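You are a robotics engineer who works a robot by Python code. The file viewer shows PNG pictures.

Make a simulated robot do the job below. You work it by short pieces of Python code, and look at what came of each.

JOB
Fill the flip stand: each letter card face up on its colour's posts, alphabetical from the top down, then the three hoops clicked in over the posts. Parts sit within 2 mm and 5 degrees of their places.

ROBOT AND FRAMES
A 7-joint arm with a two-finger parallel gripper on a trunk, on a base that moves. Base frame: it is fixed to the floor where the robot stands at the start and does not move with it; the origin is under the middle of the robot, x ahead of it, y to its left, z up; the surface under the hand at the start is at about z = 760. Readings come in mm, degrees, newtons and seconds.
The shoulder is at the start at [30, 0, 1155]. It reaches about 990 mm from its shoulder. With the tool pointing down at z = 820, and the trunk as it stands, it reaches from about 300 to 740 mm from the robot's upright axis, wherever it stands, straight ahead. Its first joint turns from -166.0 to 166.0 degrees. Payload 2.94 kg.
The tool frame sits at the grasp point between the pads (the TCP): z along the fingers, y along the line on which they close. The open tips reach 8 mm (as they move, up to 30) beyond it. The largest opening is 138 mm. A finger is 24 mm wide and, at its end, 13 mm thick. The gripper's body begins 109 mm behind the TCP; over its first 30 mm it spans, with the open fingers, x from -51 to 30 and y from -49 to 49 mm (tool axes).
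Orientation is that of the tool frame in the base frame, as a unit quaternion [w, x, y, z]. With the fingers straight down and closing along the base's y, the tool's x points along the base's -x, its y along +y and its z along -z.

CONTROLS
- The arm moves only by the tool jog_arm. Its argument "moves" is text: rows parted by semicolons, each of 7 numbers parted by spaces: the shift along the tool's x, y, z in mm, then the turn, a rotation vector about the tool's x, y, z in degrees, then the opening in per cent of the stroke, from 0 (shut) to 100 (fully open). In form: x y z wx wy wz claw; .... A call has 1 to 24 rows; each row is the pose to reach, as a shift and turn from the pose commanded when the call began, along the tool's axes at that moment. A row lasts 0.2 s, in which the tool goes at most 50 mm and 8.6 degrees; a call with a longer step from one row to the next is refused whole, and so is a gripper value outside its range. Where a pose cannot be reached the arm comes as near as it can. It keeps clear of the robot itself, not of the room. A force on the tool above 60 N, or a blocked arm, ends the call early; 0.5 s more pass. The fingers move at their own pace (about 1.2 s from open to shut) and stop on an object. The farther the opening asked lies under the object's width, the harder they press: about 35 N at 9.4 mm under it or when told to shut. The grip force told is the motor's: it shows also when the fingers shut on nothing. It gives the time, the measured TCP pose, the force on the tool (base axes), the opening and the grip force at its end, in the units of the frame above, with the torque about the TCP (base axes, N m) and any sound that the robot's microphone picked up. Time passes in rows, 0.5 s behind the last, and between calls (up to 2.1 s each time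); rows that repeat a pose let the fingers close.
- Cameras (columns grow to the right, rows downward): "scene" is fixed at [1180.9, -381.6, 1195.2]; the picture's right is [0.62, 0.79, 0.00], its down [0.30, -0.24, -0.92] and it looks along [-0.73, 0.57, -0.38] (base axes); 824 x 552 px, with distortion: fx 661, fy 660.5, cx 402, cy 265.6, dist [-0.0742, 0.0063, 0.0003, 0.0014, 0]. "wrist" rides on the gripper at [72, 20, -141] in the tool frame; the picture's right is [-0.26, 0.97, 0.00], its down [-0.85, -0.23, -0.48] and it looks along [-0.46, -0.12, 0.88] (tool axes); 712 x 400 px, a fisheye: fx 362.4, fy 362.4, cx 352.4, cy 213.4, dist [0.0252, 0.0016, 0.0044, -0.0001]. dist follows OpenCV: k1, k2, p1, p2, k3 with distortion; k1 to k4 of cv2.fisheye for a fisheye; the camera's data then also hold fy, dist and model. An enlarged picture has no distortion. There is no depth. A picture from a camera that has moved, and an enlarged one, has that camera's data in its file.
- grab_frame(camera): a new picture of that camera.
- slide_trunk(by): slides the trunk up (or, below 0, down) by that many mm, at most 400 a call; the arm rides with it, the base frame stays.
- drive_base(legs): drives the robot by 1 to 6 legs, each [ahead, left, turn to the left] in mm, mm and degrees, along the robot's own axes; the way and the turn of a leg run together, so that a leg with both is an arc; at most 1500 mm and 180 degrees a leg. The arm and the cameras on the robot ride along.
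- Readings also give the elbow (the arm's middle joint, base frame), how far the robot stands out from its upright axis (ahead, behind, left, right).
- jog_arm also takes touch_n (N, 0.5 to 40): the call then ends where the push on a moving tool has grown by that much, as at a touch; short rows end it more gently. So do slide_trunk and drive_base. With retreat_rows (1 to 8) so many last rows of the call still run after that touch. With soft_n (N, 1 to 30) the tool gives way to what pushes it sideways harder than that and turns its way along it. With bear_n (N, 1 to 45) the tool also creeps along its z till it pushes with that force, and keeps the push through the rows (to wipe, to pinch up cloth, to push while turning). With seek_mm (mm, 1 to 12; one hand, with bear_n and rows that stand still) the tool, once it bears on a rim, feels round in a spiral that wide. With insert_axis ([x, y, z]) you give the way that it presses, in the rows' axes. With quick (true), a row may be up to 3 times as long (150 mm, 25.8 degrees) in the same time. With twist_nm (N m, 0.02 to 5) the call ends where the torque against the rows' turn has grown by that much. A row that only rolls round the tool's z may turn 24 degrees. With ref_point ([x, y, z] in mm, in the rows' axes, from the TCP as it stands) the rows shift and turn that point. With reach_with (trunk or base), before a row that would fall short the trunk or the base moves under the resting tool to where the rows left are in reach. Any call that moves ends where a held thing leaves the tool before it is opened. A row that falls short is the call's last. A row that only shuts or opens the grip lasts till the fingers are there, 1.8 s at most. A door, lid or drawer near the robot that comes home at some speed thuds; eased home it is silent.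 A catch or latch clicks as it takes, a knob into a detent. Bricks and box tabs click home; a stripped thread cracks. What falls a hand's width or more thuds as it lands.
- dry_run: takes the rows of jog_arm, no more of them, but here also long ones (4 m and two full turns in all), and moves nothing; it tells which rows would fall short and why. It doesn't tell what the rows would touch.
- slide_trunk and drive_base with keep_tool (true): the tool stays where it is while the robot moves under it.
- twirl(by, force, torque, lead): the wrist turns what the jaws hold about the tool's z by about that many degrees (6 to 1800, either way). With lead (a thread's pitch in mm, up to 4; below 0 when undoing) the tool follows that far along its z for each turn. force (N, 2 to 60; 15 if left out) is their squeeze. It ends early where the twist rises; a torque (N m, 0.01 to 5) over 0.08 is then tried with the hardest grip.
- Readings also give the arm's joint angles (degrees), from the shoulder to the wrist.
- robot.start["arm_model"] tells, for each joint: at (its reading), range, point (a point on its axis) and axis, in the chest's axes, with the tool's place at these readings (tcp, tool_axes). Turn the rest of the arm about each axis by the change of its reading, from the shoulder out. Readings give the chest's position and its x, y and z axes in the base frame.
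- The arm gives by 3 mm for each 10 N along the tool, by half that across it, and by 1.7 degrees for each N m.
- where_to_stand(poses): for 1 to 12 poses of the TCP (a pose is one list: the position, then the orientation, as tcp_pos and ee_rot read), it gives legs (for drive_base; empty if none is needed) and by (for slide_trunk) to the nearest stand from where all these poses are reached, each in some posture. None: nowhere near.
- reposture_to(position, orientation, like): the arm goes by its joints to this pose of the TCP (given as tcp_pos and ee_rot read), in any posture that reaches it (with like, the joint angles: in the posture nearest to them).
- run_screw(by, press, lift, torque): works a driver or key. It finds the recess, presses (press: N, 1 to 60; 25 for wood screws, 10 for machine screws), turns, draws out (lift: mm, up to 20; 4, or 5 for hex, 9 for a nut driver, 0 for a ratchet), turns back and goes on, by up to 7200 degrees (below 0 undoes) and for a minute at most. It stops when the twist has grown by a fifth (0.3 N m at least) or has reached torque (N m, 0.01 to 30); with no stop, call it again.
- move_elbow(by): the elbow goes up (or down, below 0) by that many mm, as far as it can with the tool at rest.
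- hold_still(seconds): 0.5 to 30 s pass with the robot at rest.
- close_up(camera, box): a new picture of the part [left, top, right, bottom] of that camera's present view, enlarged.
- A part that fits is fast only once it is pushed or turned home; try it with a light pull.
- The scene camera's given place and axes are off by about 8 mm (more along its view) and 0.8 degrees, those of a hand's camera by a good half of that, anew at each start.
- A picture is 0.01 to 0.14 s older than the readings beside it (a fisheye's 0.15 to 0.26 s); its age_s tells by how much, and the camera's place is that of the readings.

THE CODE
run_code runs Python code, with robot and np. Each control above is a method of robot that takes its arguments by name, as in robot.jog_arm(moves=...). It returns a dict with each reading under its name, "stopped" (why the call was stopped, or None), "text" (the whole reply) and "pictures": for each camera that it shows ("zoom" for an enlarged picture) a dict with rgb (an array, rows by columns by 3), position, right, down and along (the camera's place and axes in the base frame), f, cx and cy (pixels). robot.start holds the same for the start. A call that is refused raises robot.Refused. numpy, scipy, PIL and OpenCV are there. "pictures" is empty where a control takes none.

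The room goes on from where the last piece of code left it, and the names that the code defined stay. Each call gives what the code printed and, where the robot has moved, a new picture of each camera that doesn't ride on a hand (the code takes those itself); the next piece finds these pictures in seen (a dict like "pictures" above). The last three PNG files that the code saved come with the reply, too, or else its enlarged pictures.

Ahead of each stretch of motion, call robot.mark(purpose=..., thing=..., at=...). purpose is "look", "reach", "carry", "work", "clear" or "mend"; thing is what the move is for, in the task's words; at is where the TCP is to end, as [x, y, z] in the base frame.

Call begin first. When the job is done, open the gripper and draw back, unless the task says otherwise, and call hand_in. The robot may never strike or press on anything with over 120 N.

Request:
begin()

```text
The code runs in /workdir/runs/start0.
time: 0.0
tcp_pos: [217.3, 375.4, 1091.3]
ee_rot: [0.0, 0.001, 1.0, 0.0]
wrist_force: [0.0, -0.3, -0.7]
wrist_torque: [0.02, 0.05, 0.0]
width: 138.0
finger_force: 0.1
joint angles: [-30.0, 12.4, 38.0, 109.0, -8.6, 61.4, 71.4]
elbow: [110.6, 69.3, 1502.7]
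trunk travel left (down, up): [-375.0, 79.0]
robot x, y, heading: [1.3, -2.6, -0.2]
stands out: [283.0, 283.0, 468.0, 283.0]
chest position: [1.0, 0.0, 1155.2]
chest axes: [[1.0, 0.0, 0.0], [0.0, 1.0, 0.0], [0.0, 0.0, 1.0]]
at 0 s; pictures: scene
```

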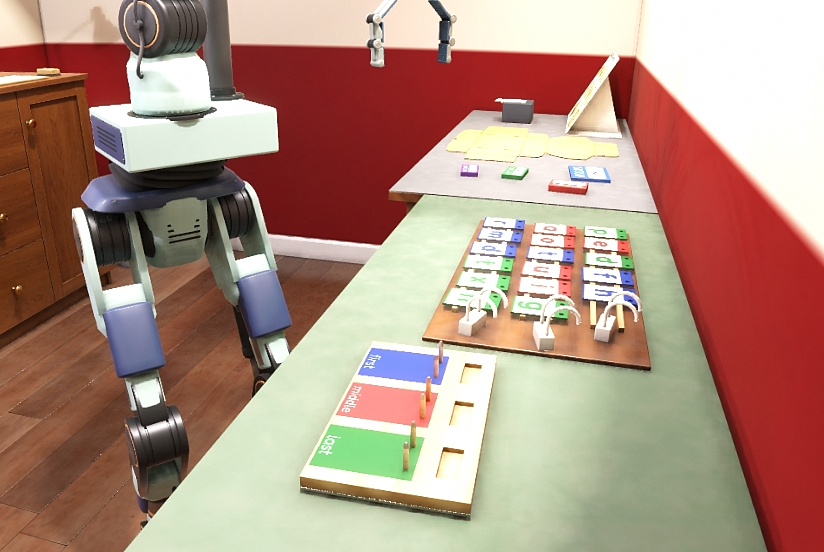

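```python
print(robot.start.keys())
for k,v in robot.start.items():
    if k!='pictures': print(k, v)
p=robot.start['pictures']
for k,v in p.items():
    print(k,{a:(b if a!='rgb' else b.shape) for a,b in v.items()})
z1=robot.close_up(camera='scene',box=[410,200,670,380])
z2=robot.close_up(camera='scene',box=[280,330,520,530])
w=robot.grab_frame(camera='wrist')
from PIL import Image
Image.fromarray(z1['pictures']['zoom']['rgb']).save('z1.png')
Image.fromarray(z2['pictures']['zoom']['rgb']).save('z2.png')
Image.fromarray(w['pictures']['wrist']['rgb']).save('w.png')
print({a:(b if a!='rgb' else b.shape) for a,b in z1['pictures']['zoom'].items()})
print({a:(b if a!='rgb' else b.shape) for a,b in w['pictures']['wrist'].items()})
```

```text
dict_keys(['stopped', 'text', 'time', 'tcp_pos', 'ee_rot', 'wrist_force', 'wrist_torque', 'width', 'finger_force', 'joint angles', 'elbow', 'trunk travel left (down, up)', 'robot x, y, heading', 'stands out', 'chest position', 'chest axes', 'pictures', 'arm_model'])
stopped None
text time: 0.0
tcp_pos: [217.3, 375.4, 1091.3]
ee_rot: [0.0, 0.001, 1.0, 0.0]
wrist_force: [0.0, -0.3, -0.7]
wrist_torque: [0.02, 0.05, 0.0]
width: 138.0
finger_force: 0.1
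joint angles: [-30.0, 12.4, 38.0, 109.0, -8.6, 61.4, 71.4]
elbow: [110.6, 69.3, 1502.7]
trunk travel left (down, up): [-375.0, 79.0]
robot x, y, heading: [1.3, -2.6, -0.2]
stands out: [283.0, 283.0, 468.0, 283.0]
chest position: [1.0, 0.0, 1155.2]
chest axes: [[1.0, 0.0, 0.0], [0.0, 1.0, 0.0], [0.0, 0.0, 1.0]]
time 0.0
tcp_pos [217.3, 375.4, 1091.3]
ee_rot [0.0, 0.001, 1.0, 0.0]
wrist_force [0.0, -0.3, -0.7]
wrist_torque [0.02, 0.05, 0.0]
width 138.0
finger_force 0.1
joint angles [-30.0, 12.4, 38.0, 109.0, -8.6, 61.4, 71.4]
elbow [110.6, 69.3, 1502.7]
trunk travel left (down, up) [-375.0, 79.0]
robot x, y, heading [1.3, -2.6, -0.2]
stands out [283.0, 283.0, 468.0, 283.0]
chest position [1.0, 0.0, 1155.2]
chest axes [[1.0, 0.0, 0.0], [0.0, 1.0, 0.0], [0.0, 0.0, 1.0]]
arm_model {'at': [-30.0, 12.38, 37.96, 109.0, -8.59, 61.43, 71.4], 'range': [[-164.0, 164.0], [-84.0, 118.0], [-147.0, 147.0], [2.0, 147.0], [-164.0, 164.0], [-115.0, 115.0], [-172.0, 172.0]], 'point': [[30.0, 0.0, -140.0], [30.0, 0.0, 0.0], [50.1, 11.6, 105.5], [109.1, 70.0, 345.8], [150.4, 177.0, 322.0], [216.9, 375.2, 208.3], [216.9, 375.2, 138.3]], 'axis': [[0.0, 0.0, -1.0], [-0.5, 0.866, 0.0], [0.1857, 0.1072, 0.9767], [-0.9145, 0.3824, 0.1319], [0.2794, 0.8328, -0.4779], [-0.948, 0.3184, 0.0007], [-0.0005, 0.0006, -1.0]], 'slides': [False, False, False, False, False, False, False], 'tcp': [216.8, 375.3, -63.7], 'tool_axes': [[-1.0, -0.0007, 0.0005], [-0.0007, 1.0, 0.0006], [-0.0005, 0.0006, -1.0]]}
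scene {'position': array([1180.9, -381.6, 1195.2]), 'right': array([0.6164, 0.7874, 0.    ]), 'down': array([ 0.3004, -0.2352, -0.9244]), 'along': array([-0.7279,  0.5698, -0.3815]), 'f': 661.0, 'cx': 402.0, 'cy': 265.6, 'fy': 660.5, 'dist': array([-0.0742,  0.0063,  0.0003,  0.0014,  0.    ]), 'model': 'radial', 'age_s': 0.022, 'rgb': (552, 824, 3)}
wrist {'position': array([ 144.4,  393.7, 1231.1]), 'right': array([0.2617, 0.9652, 0.001 ]), 'down': array([ 0.8489, -0.2307,  0.4756]), 'along': array([ 0.4593, -0.1236, -0.8796]), 'f': 362.4, 'cx': 352.4, 'cy': 213.4, 'fy': 362.4, 'dist': array([ 0.0252,  0.0016,  0.0044, -0.0001]), 'model': 'fisheye', 'age_s': 0.203, 'rgb': (400, 712, 3)}
{'position': array([1180.9, -381.6, 1195.2]), 'right': array([0.6164, 0.7874, 0.    ]), 'down': array([ 0.3004, -0.2352, -0.9244]), 'along': array([-0.7279,  0.5698, -0.3815]), 'f': 1990.5, 'cx': -8.6, 'cy': 200.1, 'age_s': 0.022, 'rgb': (549, 824, 3)}
{'position': array([ 144.4,  393.7, 1231.1]), 'right': array([0.2617, 0.9652, 0.001 ]), 'down': array([ 0.8489, -0.2307,  0.4756]), 'along': array([ 0.4593, -0.1236, -0.8796]), 'f': 362.4, 'cx': 352.4, 'cy': 213.4, 'fy': 362.4, 'dist': array([ 0.0252,  0.0016,  0.0044, -0.0001]), 'model': 'fisheye', 'age_s': 0.203, 'rgb': (400, 712, 3)}
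at 0 s; pictures: z1.png, z2.png, w.png
```

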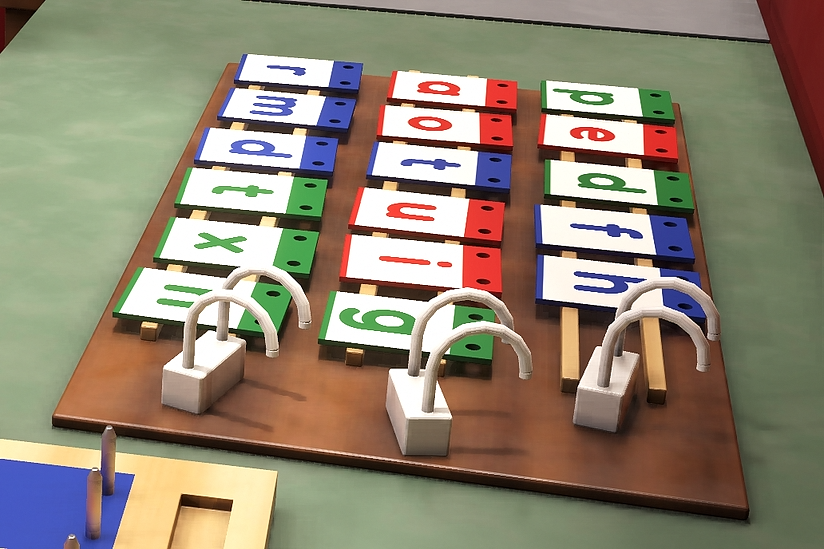

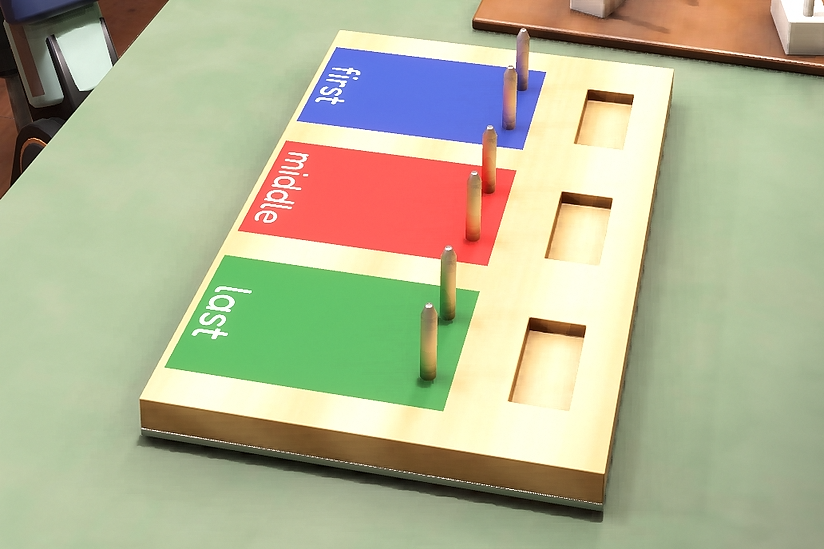

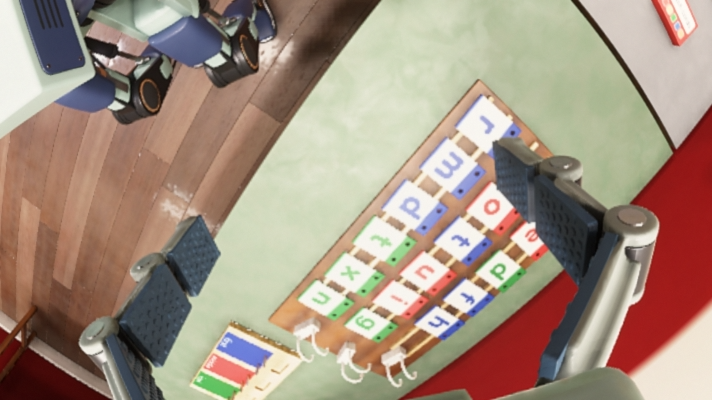

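```python
import cv2
from scipy.spatial.transform import Rotation as Rot
from PIL import Image, ImageDraw
np.set_printoptions(precision=2,suppress=True,linewidth=160)
def camR(c): return np.array([c['right'],c['down'],c['along']],float)
def proj(c,P):
    P=np.asarray(P,float); sh=P.shape[:-1]
    X=(P.reshape(-1,3)-c['position'])@camR(c).T
    m=c.get('model'); fy=c.get('fy',c['f'])
    if m=='fisheye':
        r=np.hypot(X[:,0],X[:,1]); th=np.arctan2(r,X[:,2]); k=c['dist']
        td=th*(1+k[0]*th**2+k[1]*th**4+k[2]*th**6+k[3]*th**8)
        s=td/np.maximum(r,1e-9); x=X[:,0]*s; y=X[:,1]*s
    else:
        x=X[:,0]/X[:,2]; y=X[:,1]/X[:,2]
        if m=='radial':
            k1,k2,p1,p2,k3=c['dist']; r2=x*x+y*y; d=1+k1*r2+k2*r2**2+k3*r2**3
            x,y=x*d+2*p1*x*y+p2*(r2+2*x*x), y*d+p1*(r2+2*y*y)+2*p2*x*y
    return np.stack([x*c['f']+c['cx'],y*fy+c['cy']],-1).reshape(sh+(2,))
def ray(c,uv):
    uv=np.asarray(uv,float); sh=uv.shape[:-1]; uv=uv.reshape(-1,2)
    m=c.get('model'); fy=c.get('fy',c['f'])
    x=(uv[:,0]-c['cx'])/c['f']; y=(uv[:,1]-c['cy'])/fy
    if m=='fisheye':
        td=np.hypot(x,y); th=td.copy(); k=c['dist']
        for _ in range(20): th=td/(1+k[0]*th**2+k[1]*th**4+k[2]*th**6+k[3]*th**8)
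        s=np.sin(th)/np.maximum(td,1e-9); d=np.stack([x*s,y*s,np.cos(th)],-1)
    else:
        if m=='radial':
            K=np.array([[c['f'],0,c['cx']],[0,fy,c['cy']],[0,0,1]])
            q=cv2.undistortPoints(uv.reshape(-1,1,2),K,np.array(c['dist'])).reshape(-1,2); x,y=q[:,0],q[:,1]
        d=np.stack([x,y,np.ones_like(x)],-1)
    d=d@camR(c); d/=np.linalg.norm(d,axis=1,keepdims=True)
    return d.reshape(sh+(3,))
def back(c,uv,z):
    d=ray(c,uv); t=(z-c['position'][2])/d[...,2]
    return c['position']+d*t[...,None]
def ortho(c,org,ang,w,h,z,s=3):
    # top view: picture right = direction ang (deg), picture up = ang+90; org = centre
    a=np.radians(ang); ex=np.array([np.cos(a),np.sin(a),0]); ey=np.array([-np.sin(a),np.cos(a),0])
    U,V=np.meshgrid((np.arange(int(w*s))-w*s/2)/s,-(np.arange(int(h*s))-h*s/2)/s)
    P=np.array([org[0],org[1],z])+U[...,None]*ex+V[...,None]*ey
    uv=proj(c,P).astype(np.float32)
    return cv2.remap(c['rgb'],uv[...,0],uv[...,1],cv2.INTER_CUBIC)
def save(a,n): Image.fromarray(a).save(n)
S0=robot.start['pictures']['scene']; W0=w['pictures']['wrist']; Z1=z1['pictures']['zoom']; Z2=z2['pictures']['zoom']
print('tray',back(Z1,[[53,420],[749,510],[680,104],[228,63]],768))
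print('stand top',back(Z2,[[140,400],[606,473],[674,68],[339,31]],778))
print('stand bottom',back(Z2,[[141,436],[603,510]],760))
print('table edge',back(S0,[[128,550],[424,196],[659,213],[765,550]],760))
print('tray W',back(W0,[[478,79],[270,320]],768))
save(ortho(S0,[450,200],-40,1100,700,770,1.2),'o.png')
```

```text
tray [[584.09 120.3  768.  ]
 [817.85 295.58 768.  ]
 [509.84 700.82 768.  ]
 [273.19 531.85 768.  ]]
stand top [[ 734.31 -153.87  778.  ]
 [ 858.99  -51.58  778.  ]
 [ 688.47  154.25  778.  ]
 [ 564.43   52.73  778.  ]]
stand bottom [[ 731.53 -153.1   760.  ]
 [ 856.94  -50.    760.  ]]
table edge [[ 708.75 -310.42  760.  ]
 [  48.38  569.74  760.  ]
 [ 458.05  891.26  760.  ]
 [1047.41  118.6   760.  ]]
tray W [[237.64 537.74 768.  ]
 [559.74 126.21 768.  ]]
at 0 s; pictures: o.png
```

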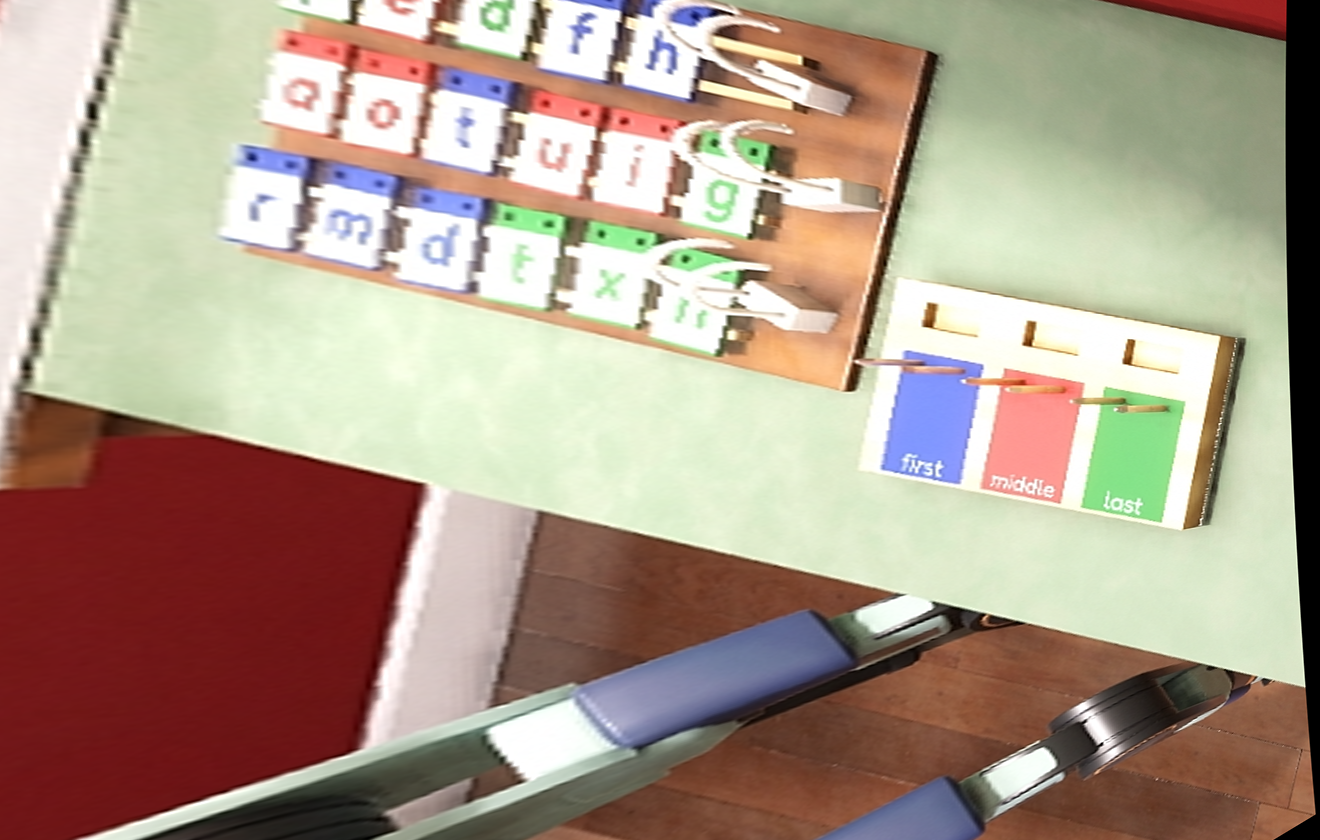

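```python
def zoom(cam,box): return robot.close_up(camera=cam,box=[float(b) for b in box])['pictures']['zoom']
WZ0=zoom('wrist',[260,70,580,400])
print({a:(b if a!='rgb' else b.shape) for a,b in WZ0.items()})
save(WZ0['rgb'],'a.png')
save(ortho(W0,[500,330],-53,900,560,778,1.4),'o.png')
ZH=zoom('scene',[450,275,650,360]); save(ZH['rgb'],'b.png')
```

```text
{'position': array([ 144.4,  393.7, 1231.1]), 'right': array([0.26, 0.97, 0.  ]), 'down': array([ 0.85, -0.23,  0.48]), 'along': array([ 0.46, -0.12, -0.88]), 'f': 630.9, 'cx': 195.4, 'cy': 301.7, 'age_s': 0.203, 'rgb': (712, 712, 3)}
at 0 s; pictures: a.png, o.png, b.png
```

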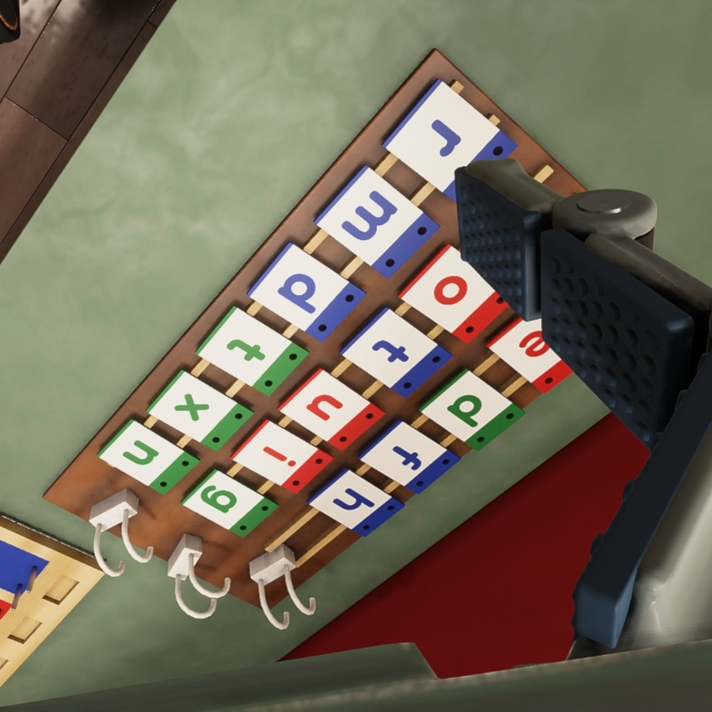

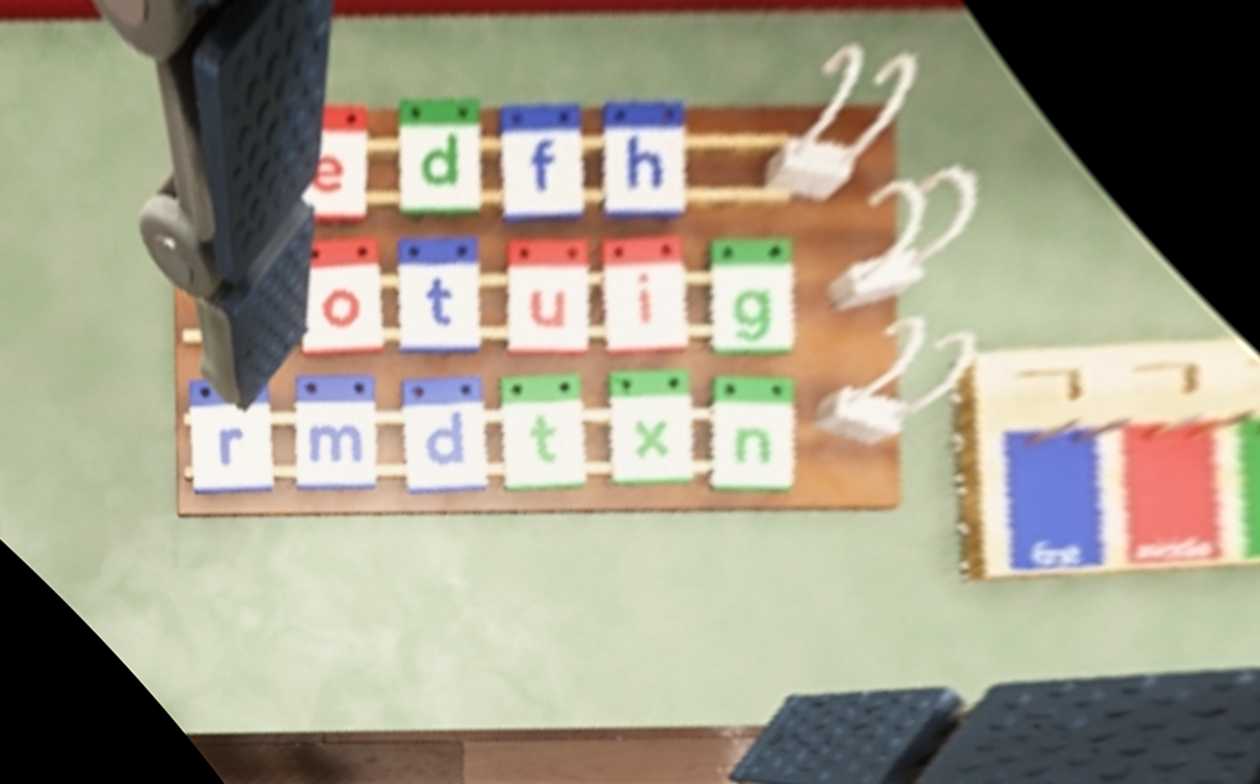

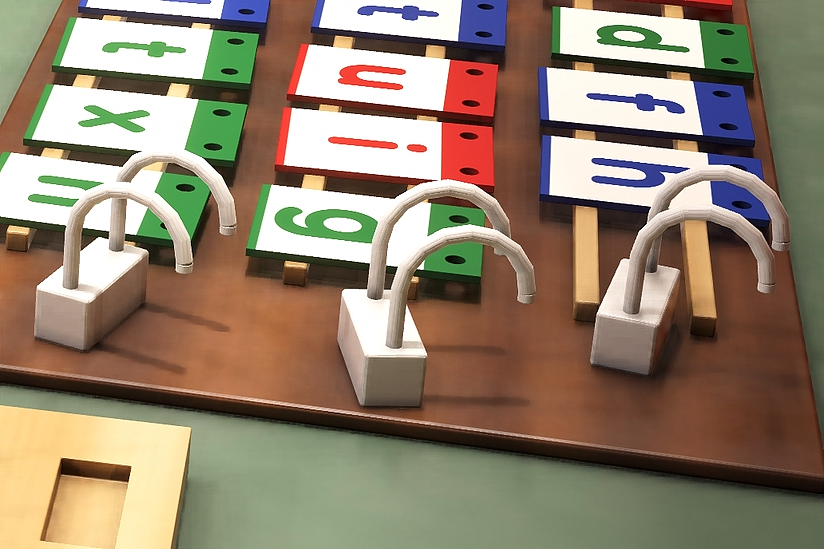

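```python
ZG=zoom('scene',[345,0,480,90]); save(ZG['rgb'],'a.png')
ZR=zoom('scene',[0,80,480,552]); save(ZR['rgb'],'b.png')
WF=zoom('wrist',[60,190,260,400]); save(WF['rgb'],'c.png')
tcp=np.array(robot.start['tcp_pos'])
print(proj(ZG,[tcp,tcp+[0,69,-8],tcp+[0,-69,-8]]), ZG['f'])
```

```text
[[356.71 355.01]
 [531.66 369.81]
 [169.62 396.84]] 3917.0
at 0 s; pictures: a.png, b.png, c.png
```

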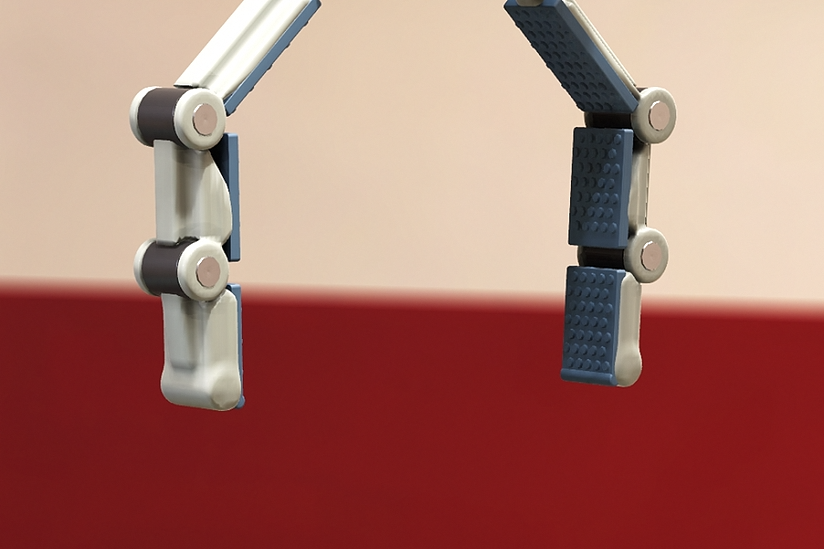

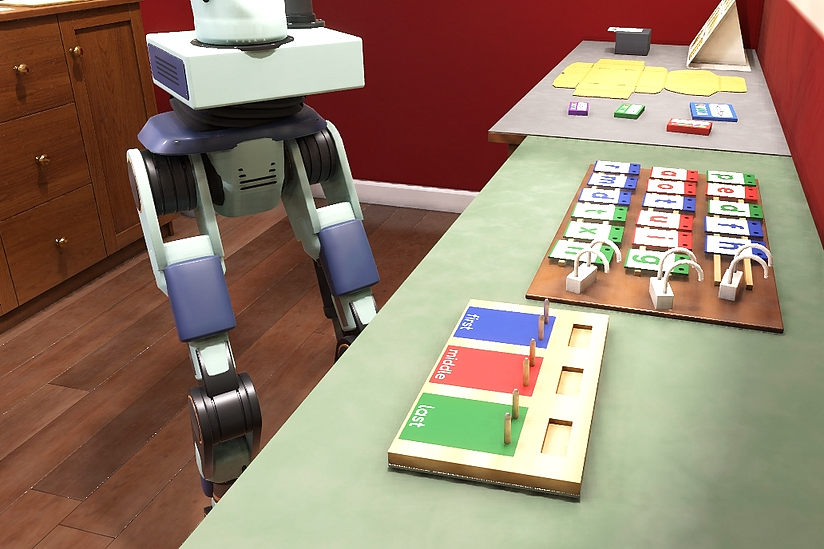

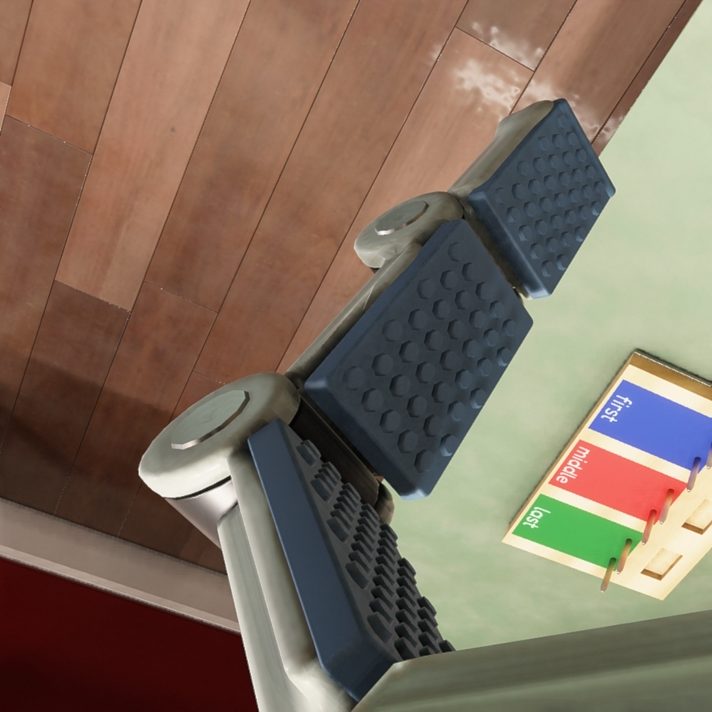

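```python
TA=-53.0
eu=np.array([np.cos(np.radians(TA)),np.sin(np.radians(TA)),0]); ev=np.array([-eu[1],eu[0],0]); ez=np.array([0,0,1.])
def uv2(P): P=np.asarray(P,float); return np.stack([P[...,:2]@eu[:2],P[...,:2]@ev[:2]],-1)
def UV(u,v,z=0): return u*eu+v*ev+z*ez
def opx(px,py,org=(500,330),w=900,h=560,s=1.4,z=778): return np.array([org[0],org[1],z])+(px-w*s/2)/s*eu-(py-h*s/2)/s*ev
pix={'Br':(231,436),'Bm':(335,433),'Bd':(445,434),'Gt':(542,431),'Gx':(650,427),'Gn':(753,434),
'Ra':(235,297),'Ro':(341,297),'Bt':(439,295),'Ru':(548,297),'Ri':(644,294),'Gg':(752,296),
'Gp':(228,160),'Re':(328,163),'Gd':(440,157),'Bf':(542,161),'Bh':(644,159)}
C0={k:opx(*v) for k,v in pix.items()}
for k,v in C0.items(): print(k,v,uv2(v))
def zoom_at(cam,c,P,rad,minbox=None):
    P=np.asarray(P,float)
    pts=P+np.array([[a,b,0] for a in(-rad,rad) for b in (-rad,rad)])@np.array([eu,ev,ez])
    q=proj(c,pts); H,Wd=c['rgb'].shape[:2]
    l,t=q.min(0); r,b=q.max(0)
    l=max(l,0);t=max(t,0);r=min(r,Wd);b=min(b,H)
    return zoom(cam,[l,t,r,b])
ZW={k:zoom_at('wrist',W0,v,55) for k,v in C0.items()}
ZS={k:zoom_at('scene',S0,v+[10,0,0],70) for k,v in C0.items()}
def tile(ims,n):
    while len(ims)%n: ims=ims+[np.zeros_like(ims[0])]
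    return np.vstack([np.hstack(ims[i:i+n]) for i in range(0,len(ims),n)])
save(tile([ortho(ZW[k],C0[k],TA,100,110,778,2.4) for k in C0],6),'a.png')
save(tile([ortho(ZS[k],C0[k],TA,120,110,778,2) for k in C0],6),'b.png')
```

```text
Br [303.38 538.7  778.  ] [-247.64  566.49]
Bm [349.8  480.66 778.  ] [-173.36  568.63]
Bd [396.52 417.48 778.  ] [-94.79 567.92]
Gt [439.92 363.44 778.  ] [-25.5  570.06]
Gx [488.63 303.55 778.  ] [ 51.64 572.92]
Gn [528.91 241.78 778.  ] [125.21 567.92]
Ra [384.4  596.17 778.  ] [-244.79  665.77]
Ro [429.96 535.7  778.  ] [-169.07  665.77]
Bt [473.23 480.65 778.  ] [-99.07 667.2 ]
Ru [518.94 417.61 778.  ] [-21.21 665.77]
Ri [561.92 364.14 778.  ] [ 47.36 667.92]
Gg [607.21 301.67 778.  ] [124.5  666.49]
Gp [459.54 659.05 778.  ] [-249.79  763.63]
Re [500.81 600.72 778.  ] [-178.36  761.49]
Gd [552.38 539.41 778.  ] [-98.36 765.77]
Bf [593.95 479.5  778.  ] [-25.5  762.92]
Bh [638.93 422.17 778.  ] [ 47.36 764.35]
at 0 s; pictures: a.png, b.png
```

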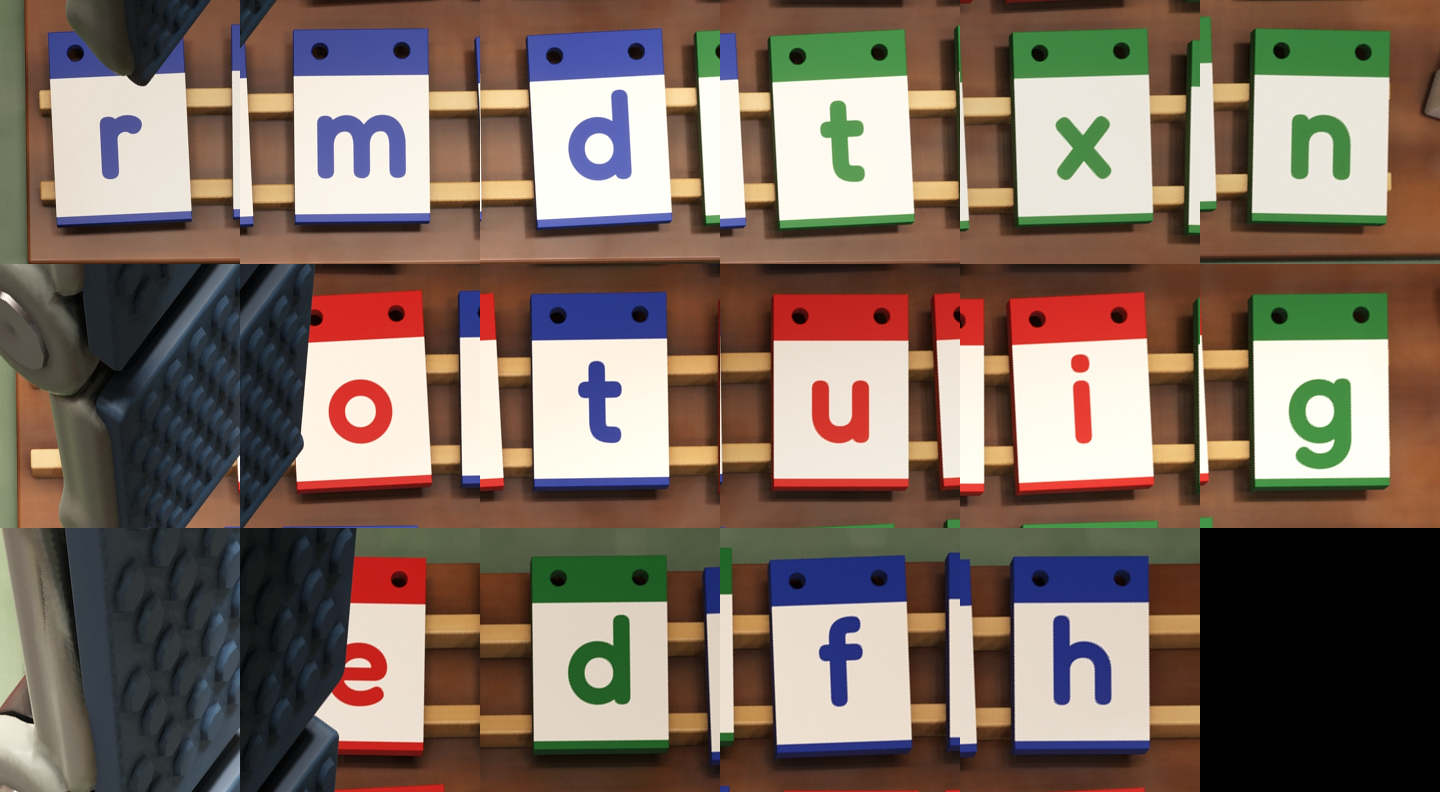

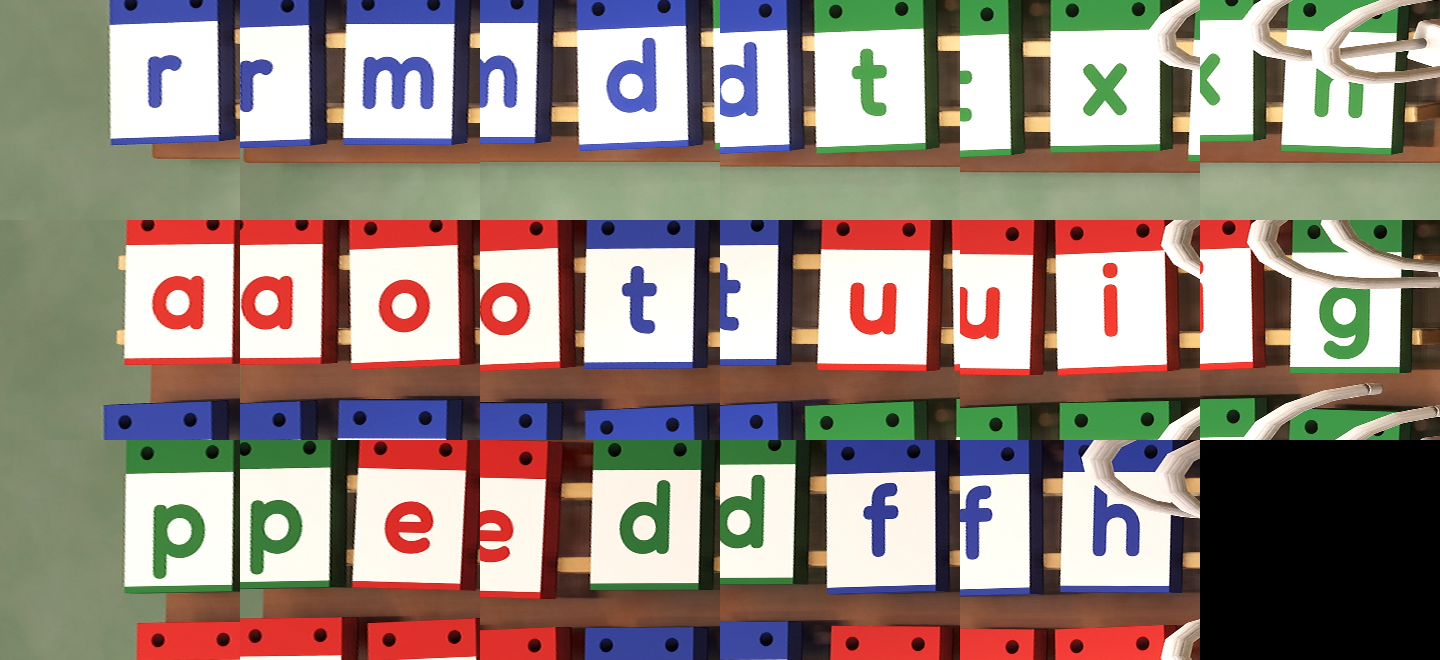

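```python
from scipy import ndimage as ndi
from scipy.optimize import least_squares
def opt3(org,ang,w,h,z,s,px):
    a=np.radians(ang); ex=np.array([np.cos(a),np.sin(a),0]); ey=np.array([-np.sin(a),np.cos(a),0])
    px=np.asarray(px,float)
    return np.array([org[0],org[1],z])+((px[...,0]-w*s/2)/s)[...,None]*ex-((px[...,1]-h*s/2)/s)[...,None]*ey
def edge_pts(g,p0,p1,half=8,n=40,lo=0.08,hi=0.92):
    # g brighter inside (to the right-hand normal); subpixel half-level crossing
    d=(p1-p0); L=np.linalg.norm(d); d=d/L; nrm=np.array([-d[1],d[0]])
    ts=np.arange(-half,half+.01,.25); out=[]
    for a in np.linspace(lo,hi,n):
        q=p0+a*L*d+ts[:,None]*nrm
        v=ndi.map_coordinates(g,[q[:,1],q[:,0]],order=1)
        a0=v[:8].mean(); a1=v[-8:].mean()
        if abs(a1-a0)<25: continue
        gr=np.abs(ndi.gaussian_filter1d(v,3,order=1)); i=gr.argmax()
        j0=max(i-8,0); j1=min(i+9,len(ts)); wt=np.maximum(gr[j0:j1]-0.3*gr[i],0)
        out.append(p0+a*L*d+(wt@ts[j0:j1]/wt.sum())*nrm)
    return np.array(out)
def fitline(P):
    keep=np.ones(len(P),bool)
    for it in range(5):
        m=P[keep].mean(0); d=np.linalg.svd(P[keep]-m)[2][0]; nn=np.array([-d[1],d[0]]); r=(P-m)@nn
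        keep=np.abs(r)<max(2.5*np.median(np.abs(r))*1.48,0.3)
    return m,d,np.median(np.abs(r)),keep.sum()
def isect(l1,l2):
    t=np.linalg.solve(np.array([l1[1],-l2[1]]).T,l2[0]-l1[0]); return l1[0]+t[0]*l1[1]
def white_rect(c,org,z,ang=TA,s=6,w=110,h=120,thr=150):
    im=ortho(c,org,ang,w,h,z,s); g=im.min(2).astype(float); sat=im.max(2)-g
    m=(g>thr)&(sat<50); m=ndi.binary_opening(m,iterations=3)
    lab,n=ndi.label(m)
    best=None
    for i in range(1,n+1):
        mm=ndi.binary_fill_holes(lab==i); A=mm.sum()/s/s
        if A<1500: continue
        cy,cx=ndi.center_of_mass(mm); dd=np.hypot(cx-w*s/2,cy-h*s/2)
        if best is None or dd<best[0]: best=(dd,mm)
    if best is None: return None
    pts=np.argwhere(best[1])[:,::-1].astype(np.float32)
    box=cv2.boxPoints(cv2.minAreaRect(pts)); cen=box.mean(0)
    box=box[np.argsort(np.arctan2(box[:,1]-cen[1],box[:,0]-cen[0]))].astype(float) # TL,TR,BR,BL
    for it in range(2):
        L=[]
        for i in range(4):
            E=edge_pts(g,box[i],box[(i+1)%4],half=(14 if it==0 else 6))
            if len(E)<8: return None
            L.append(fitline(E))
        box=np.array([isect(L[i-1],L[i]) for i in range(4)])
    P=opt3(org,ang,w,h,z,s,box)
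    return P,max(l[2] for l in L)/s,min(l[3] for l in L)
obsW={};obsS={}
for k in C0:
    a=white_rect(ZW[k],C0[k],778) if k not in('Ra','Gp','Re') else None
    b=white_rect(ZS[k],C0[k]+UV(22,18),778)
    for nm,r,o,c in (('W',a,obsW,ZW[k]),('S',b,obsS,ZS[k])):
        if r is None: print(k,nm,None); continue
        P=r[0]; print(k,nm,uv2(P.mean(0)),np.linalg.norm(P-np.roll(P,-1,0),axis=1),round(r[1],3),r[2])
        d=(P-c['position'])@camR(c).T; o[k]=d/np.linalg.norm(d,axis=1,keepdims=True)
```

```text
Br W [-247.52  561.27] [56.3  57.71 56.31 57.7 ] 0.014 28
Br S [-225.8   581.81] [54.06 57.01 54.18 56.92] 0.062 39
Bm W [-172.78  563.58] [56.25 57.66 56.26 57.67] 0.025 40
Bm S [-154.17  583.26] [54.13 57.19 54.37 57.09] 0.069 40
Bd W [-94.71 561.79] [56.23 57.63 56.25 57.63] 0.01 40
Bd S [-78.74 580.56] [54.58 57.17 54.66 57.11] 0.062 34
Gt W [-24.32 563.58] [56.28 57.64 56.28 57.66] 0.008 40
Gt S [-10.78 581.36] [54.69 57.27 54.81 57.2 ] 0.051 39
Gx W [ 52.91 567.38] [56.27 57.63 56.25 57.63] 0.018 40
Gx S None
Gn W [125.27 562.64] [56.22 57.58 56.21 57.58] 0.021 36
Gn S None
Ra W None
Ra S [-215.46  680.43] [53.89 56.75 53.93 56.69] 0.095 40
Ro W None
Ro S [-147.08  678.98] [54.05 56.78 54.22 56.69] 0.079 40
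Bt W [-99.03 662.12] [56.32 57.72 56.33 57.72] 0.012 40
Bt S [-79.61 679.77] [54.22 56.92 54.38 56.85] 0.049 40
Ru W [-20.95 660.28] [56.17 57.52 56.18 57.52] 0.012 40
Ru S [ -4.64 677.55] [54.29 57.1  54.55 57.02] 0.057 39
Ri W [ 48.37 661.96] [56.22 57.58 56.22 57.59] 0.011 39
Ri S None
Gg W [124.92 661.23] [56.24 57.58 56.24 57.57] 0.034 40
Gg S None
Gp W None
Gp S [-220.57  774.25] [53.75 56.49 53.86 56.42] 0.097 40
Re W None
Re S [-154.    773.85] [53.79 56.62 53.94 56.54] 0.079 40
Gd W [-98.37 761.2 ] [56.25 57.6  56.24 57.6 ] 0.011 40
Gd S [-75.78 777.67] [53.98 56.67 54.16 56.61] 0.087 40
Bf W [-24.99 757.63] [56.31 57.71 56.31 57.72] 0.018 40
Bf S [ -5.18 773.41] [54.3  56.73 54.39 56.66] 0.067 40
Bh W [ 47.91 759.65] [56.23 57.62 56.23 57.64] 0.015 39
Bh S [ 81.22 786.8 ] [84.91 79.7  86.97 80.9 ] 0.191 26
at 0 s; pictures: none, as the robot has not moved
```

```python
def Rdown(yaw):
    # tool pointing down; yaw = direction (deg) of tool -x (the way the hand camera looks)
    a=np.radians(yaw); x=-np.array([np.cos(a),np.sin(a),0]); z=np.array([0,0,-1.]); return np.array([x,np.cross(z,x),z]).T
def quat(R): q=Rot.from_matrix(R).as_quat(); return [float(q[3]),float(q[0]),float(q[1]),float(q[2])]
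def Rq(q): return Rot.from_quat([q[1],q[2],q[3],q[0]]).as_matrix()
def pose(P,yaw): return [float(x) for x in P]+quat(Rdown(yaw))
ps=[pose(UV(-248,755,805),37),pose(UV(509,530,810),39),pose(UV(-248,560,805),37),pose(UV(48,760,805),37),pose(UV(505,610,810),219),pose(UV(200,750,805),37)]
for sel in ([0,1,2,3],[0,1,2,3,4,5]):
    r=robot.where_to_stand(poses=[ps[i] for i in sel]); print(r['text'])
AM=robot.start['arm_model']
def fk(q):
    R=np.eye(3); t=np.zeros(3); pts=[]
    for i in range(7):
        ax=np.array(AM['axis'][i]); ax=ax/np.linalg.norm(ax); p=np.array(AM['point'][i]); pts.append(R@p+t)
        Ri=Rot.from_rotvec(ax*np.radians(q[i]-AM['at'][i])).as_matrix()
        t=t+R@(p-Ri@p); R=R@Ri
    return R@np.array(AM['tcp'])+t, R@np.array(AM['tool_axes']).T, np.array(pts)
for e in (2,10,20,30,40,50):
    q=list(AM['at']); q[3]=e; pts=fk(q)[2]; print(e,np.linalg.norm(pts[5]-pts[1]))
# robot body from both cameras
WB=zoom('wrist',[0,0,300,170]); save(WB['rgb'],'a.png')
SB=zoom('scene',[60,90,330,540]); save(SB['rgb'],'b.png')
```

```text
legs: [[150.0, 75.0, 0.0]]
by: -100.0
legs: [[150.0, 75.0, 0.0]]
by: -100.0
2 711.0383321520212
10 713.2173662552477
20 711.0561394898034
30 703.4844034824445
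40 690.5598184075099
50 672.3808109744762
at 0 s; pictures: scene, a.png, b.png
```

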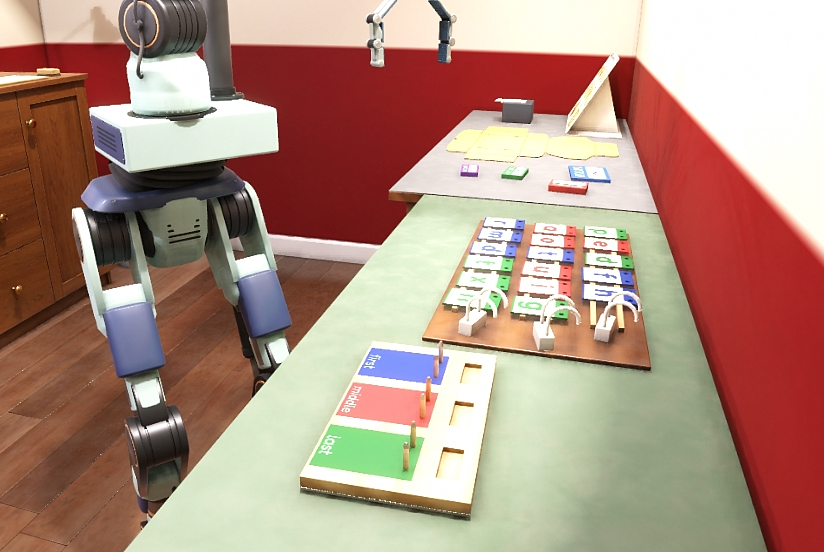

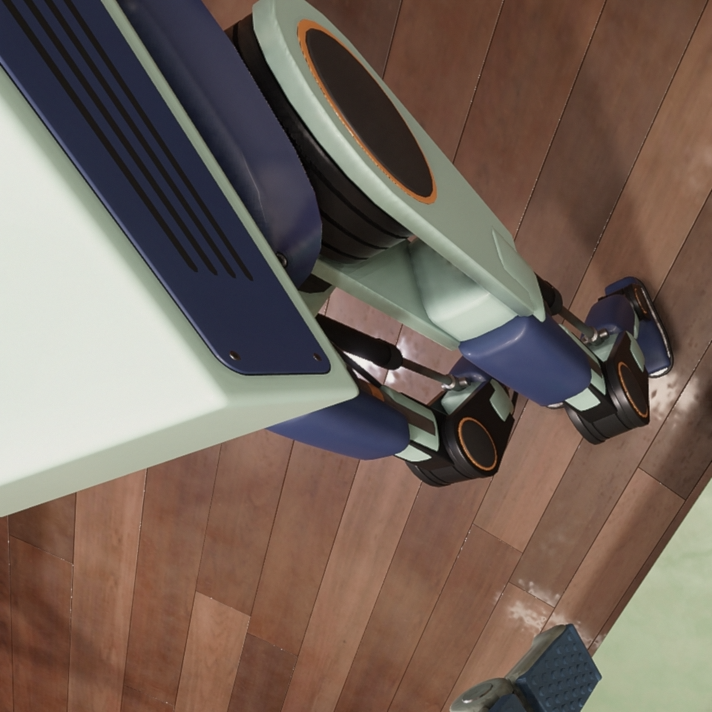

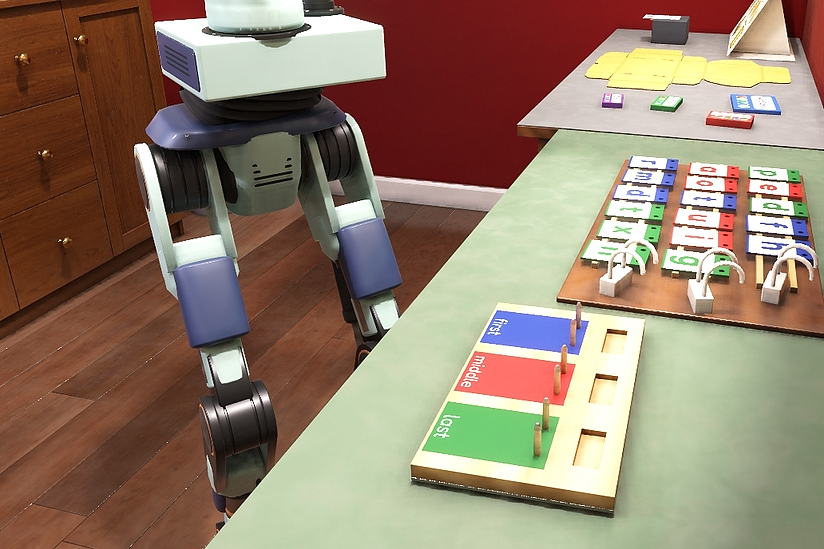

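```python
class St: pass
st=St(); st.p=np.array(robot.start['tcp_pos'],float); st.R=Rdown(0); st.w=138.0; st.r=robot.start; st.log=[]
def yaw_of(R): return np.degrees(np.arctan2(-R[1,0],-R[0,0]))
def tilt_of(R): return np.degrees(np.array([R[:,2]@eu,R[:,2]@ev]))
def rows_for(P,Rs,Ws):
    out=[]
    for p,R,wd in zip(P,Rs,Ws):
        d=st.R.T@(p-st.p); rv=np.degrees(Rot.from_matrix(st.R.T@R).as_rotvec())
        out.append(' '.join('%.2f'%x for x in d)+' '+' '.join('%.3f'%x for x in rv)+' %.2f'%np.clip(wd/1.38,0,100))
    return '; '.join(out)
def show(r):
    R=Rq(r['ee_rot']); p=np.array(r['tcp_pos'])
    print('t',r['time'],'uv',uv2(p),'z',p[2],'yaw %.2f'%yaw_of(R),'tilt',tilt_of(R),'| cmd err',np.r_[uv2(p-st.p),(p-st.p)[2]],'| F',r['wrist_force'],'w',r['width'],'ff',r['finger_force'],'stop',r['stopped'])
def run(P,Rs,Ws,**kw):
    r=robot.jog_arm(moves=rows_for(P,Rs,Ws),**kw)
    st.p=np.array(P[-1],float); st.R=Rs[-1]; st.w=Ws[-1]; st.r=r; st.log.append(r)
    show(r)
    if r['stopped']: print(r['text'])
    return r
def ss(x): x=np.clip(x,0,1); return x*x*(3-2*x)
def trap(x,a=0.3):
    x=np.clip(x,0,1); v=1/(1-a)
    return np.where(x<a,v*x*x/(2*a),np.where(x>1-a,1-v*(1-x)**2/(2*a),v*(x-a/2)))
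def slerpR(R0,R1,s):
    rv=Rot.from_matrix(R0.T@R1).as_rotvec(); return [R0@Rot.from_rotvec(rv*x).as_matrix() for x in s]
def okrows(P,Rs,vmax=47,amax=8.2):
    PP=np.vstack([st.p,P]); RR=[st.R]+list(Rs)
    return np.linalg.norm(np.diff(PP,axis=0),axis=1).max()<=vmax and max(np.degrees(Rot.from_matrix(a.T@b).magnitude()) for a,b in zip(RR,RR[1:]))<=amax
def line(p,R,wd,vmax=47,nmin=2):
    for n in range(nmin,25):
        t=np.arange(1,n+1)/n; s=trap(t)
        P=st.p+s[:,None]*(np.asarray(p,float)-st.p); Rs=slerpR(st.R,R,s); Ws=st.w+(wd-st.w)*np.minimum(1,t*1.5)
        if okrows(P,Rs,vmax): return P,Rs,Ws
    raise Exception('too long')
T=C0['Bt'].copy(); T[2]=880
pl=line(T,Rdown(-52.5),86)
print(len(pl[0]),robot.dry_run(moves=rows_for(*pl))['text'])
robot.mark(purpose='reach',thing='blue letter card t',at=[float(T[0]),float(T[1]),803.0])
r=run(*pl); print(r['text']); print(list(r['pictures'].keys()))
W1=robot.grab_frame(camera='wrist')['pictures']['wrist']; save(W1['rgb'],'a.png')
print({a:b for a,b in W1.items() if a!='rgb'})
print(Rq(r['ee_rot']).T@(W1['position']-r['tcp_pos']))
```

```text
11 every row is in reach
t 2.6 uv [-100.05  665.15] z 879.8 yaw -52.57 tilt [-0.1  -0.05] | cmd err [-0.98 -2.05 -0.2 ] | F [0.0, 0.7, 1.5] w 85.8 ff 0.1 stop None
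time: 2.6
tcp_pos: [471.0, 480.2, 879.8]
ee_rot: [-0.001, 0.443, 0.897, 0.0]
wrist_force: [0.0, 0.7, 1.5]
wrist_torque: [-0.02, 0.04, 0.01]
width: 85.8
finger_force: 0.1
joint angles: [-40.4, 62.2, 14.6, 58.6, -14.6, 60.9, 107.1]
elbow: [282.3, 222.9, 1294.1]
joints allow a turn about the tool's z of: [90.0, -300.0]
trunk travel left (down, up): [-375.0, 79.0]
robot x, y, heading: [1.3, -2.6, -0.2]
stands out: [528.0, 283.0, 572.0, 283.0]
chest position: [1.2, 0.0, 1155.2]
chest axes: [[1.0, 0.0, -0.0003], [0.0, 1.0, 0.0], [0.0003, 0.0, 1.0]]
[]
{'position': array([ 442.7,  550.1, 1019.9]), 'right': array([ 0.93,  0.38, -0.  ]), 'down': array([ 0.33, -0.81,  0.47]), 'along': array([ 0.18, -0.44, -0.88]), 'f': 362.4, 'cx': 352.4, 'cy': 213.4, 'fy': 362.4, 'dist': array([ 0.03,  0.  ,  0.  , -0.  ]), 'model': 'fisheye', 'age_s': 0.205}
[  72.96   19.89 -139.99]
at 3 s; pictures: scene, a.png
```

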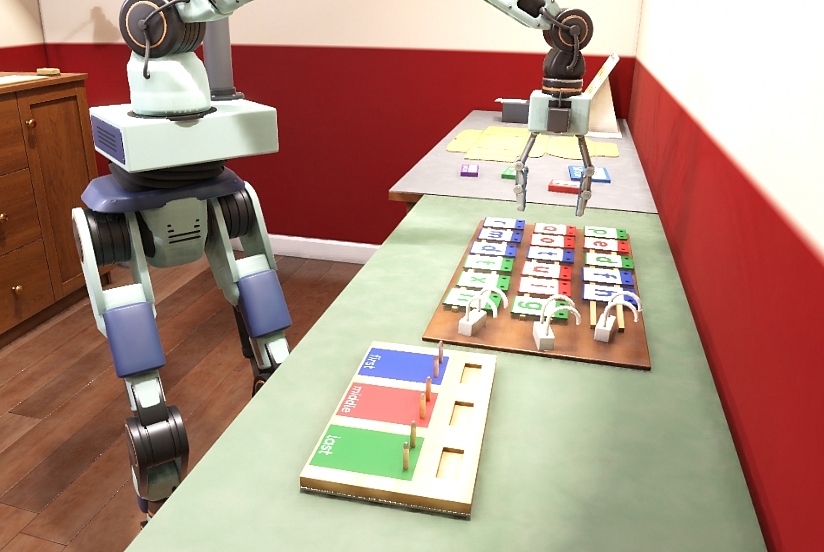

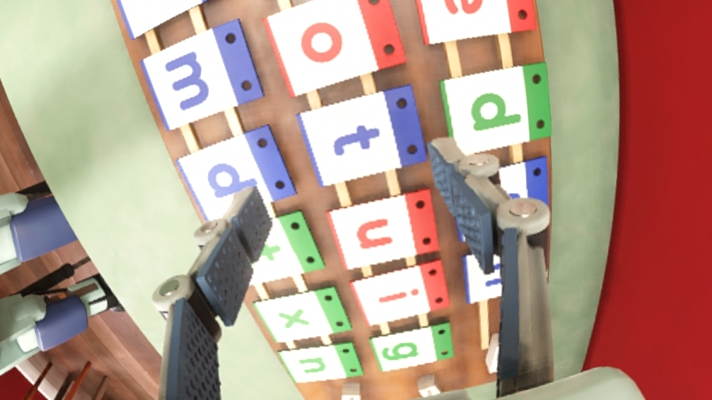

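```python
def cards_obs(cam,c,keys,z=778,off=np.zeros(3),cen=None,verbose=True):
    o={}
    for k in keys:
        P0=(cen or C0)[k]+off
        q=proj(c,P0)
        if not(10<q[0]<c['rgb'].shape[1]-10 and 10<q[1]<c['rgb'].shape[0]-10): continue
        zc=zoom_at(cam,c,P0,42)
        try: r=white_rect(zc,P0,z)
        except Exception as e: r=None
        if r is None: continue
        P=r[0]; sd=np.linalg.norm(P-np.roll(P,-1,0),axis=1)
        ok=abs(sd[0]-sd[2])<.5 and abs(sd[1]-sd[3])<.5 and abs(sd[1]/sd[0]-1.0245)<.012 and r[1]<.12 and np.linalg.norm((P.mean(0)-P0)[:2])<25
        if verbose: print(k,uv2(P.mean(0)),sd,round(r[1],3),r[2],ok)
        if ok:
            d=(P-zc['position'])@camR(zc).T; o[k]=d/np.linalg.norm(d,axis=1,keepdims=True)
    return o
obs1=cards_obs('wrist',W1,list(C0))
F1=zoom('wrist',[190,150,330,290]); F2=zoom('wrist',[400,110,540,250])
save(np.hstack([F1['rgb'],F2['rgb']]),'a.png')
S1=seen['scene']; G1=zoom('scene',[485,135,625,228]); save(G1['rgb'],'b.png')
print(robot.grab_frame(camera='wrist')['text'])
```

```text
Bm [-176.49  567.75] [56.22 57.58 56.24 57.65] 0.011 40 True
Bd [-98.34 565.66] [56.13 57.59 56.18 57.65] 0.027 10 True
Gx [ 48.61 570.35] [55.81 57.34 55.82 57.38] 0.022 40 True
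Gn [120.4  565.32] [55.66 57.22 55.63 57.29] 0.03 40 True
Ro [-171.9   664.72] [56.31 57.64 56.3  57.69] 0.007 40 True
Bt [-101.93  665.76] [56.14 57.59 56.16 57.64] 0.011 40 True
Ru [-23.92 663.71] [56.05 57.5  56.05 57.54] 0.01 40 True
Ri [ 44.95 664.75] [55.81 57.33 55.8  57.36] 0.018 40 True
Gg [121.09 663.6 ] [55.77 57.34 55.77 57.4 ] 0.032 40 True
Gd [-100.46  765.01] [56.13 57.54 56.12 57.61] 0.012 32 True
taken
at 3 s; pictures: a.png, b.png
```

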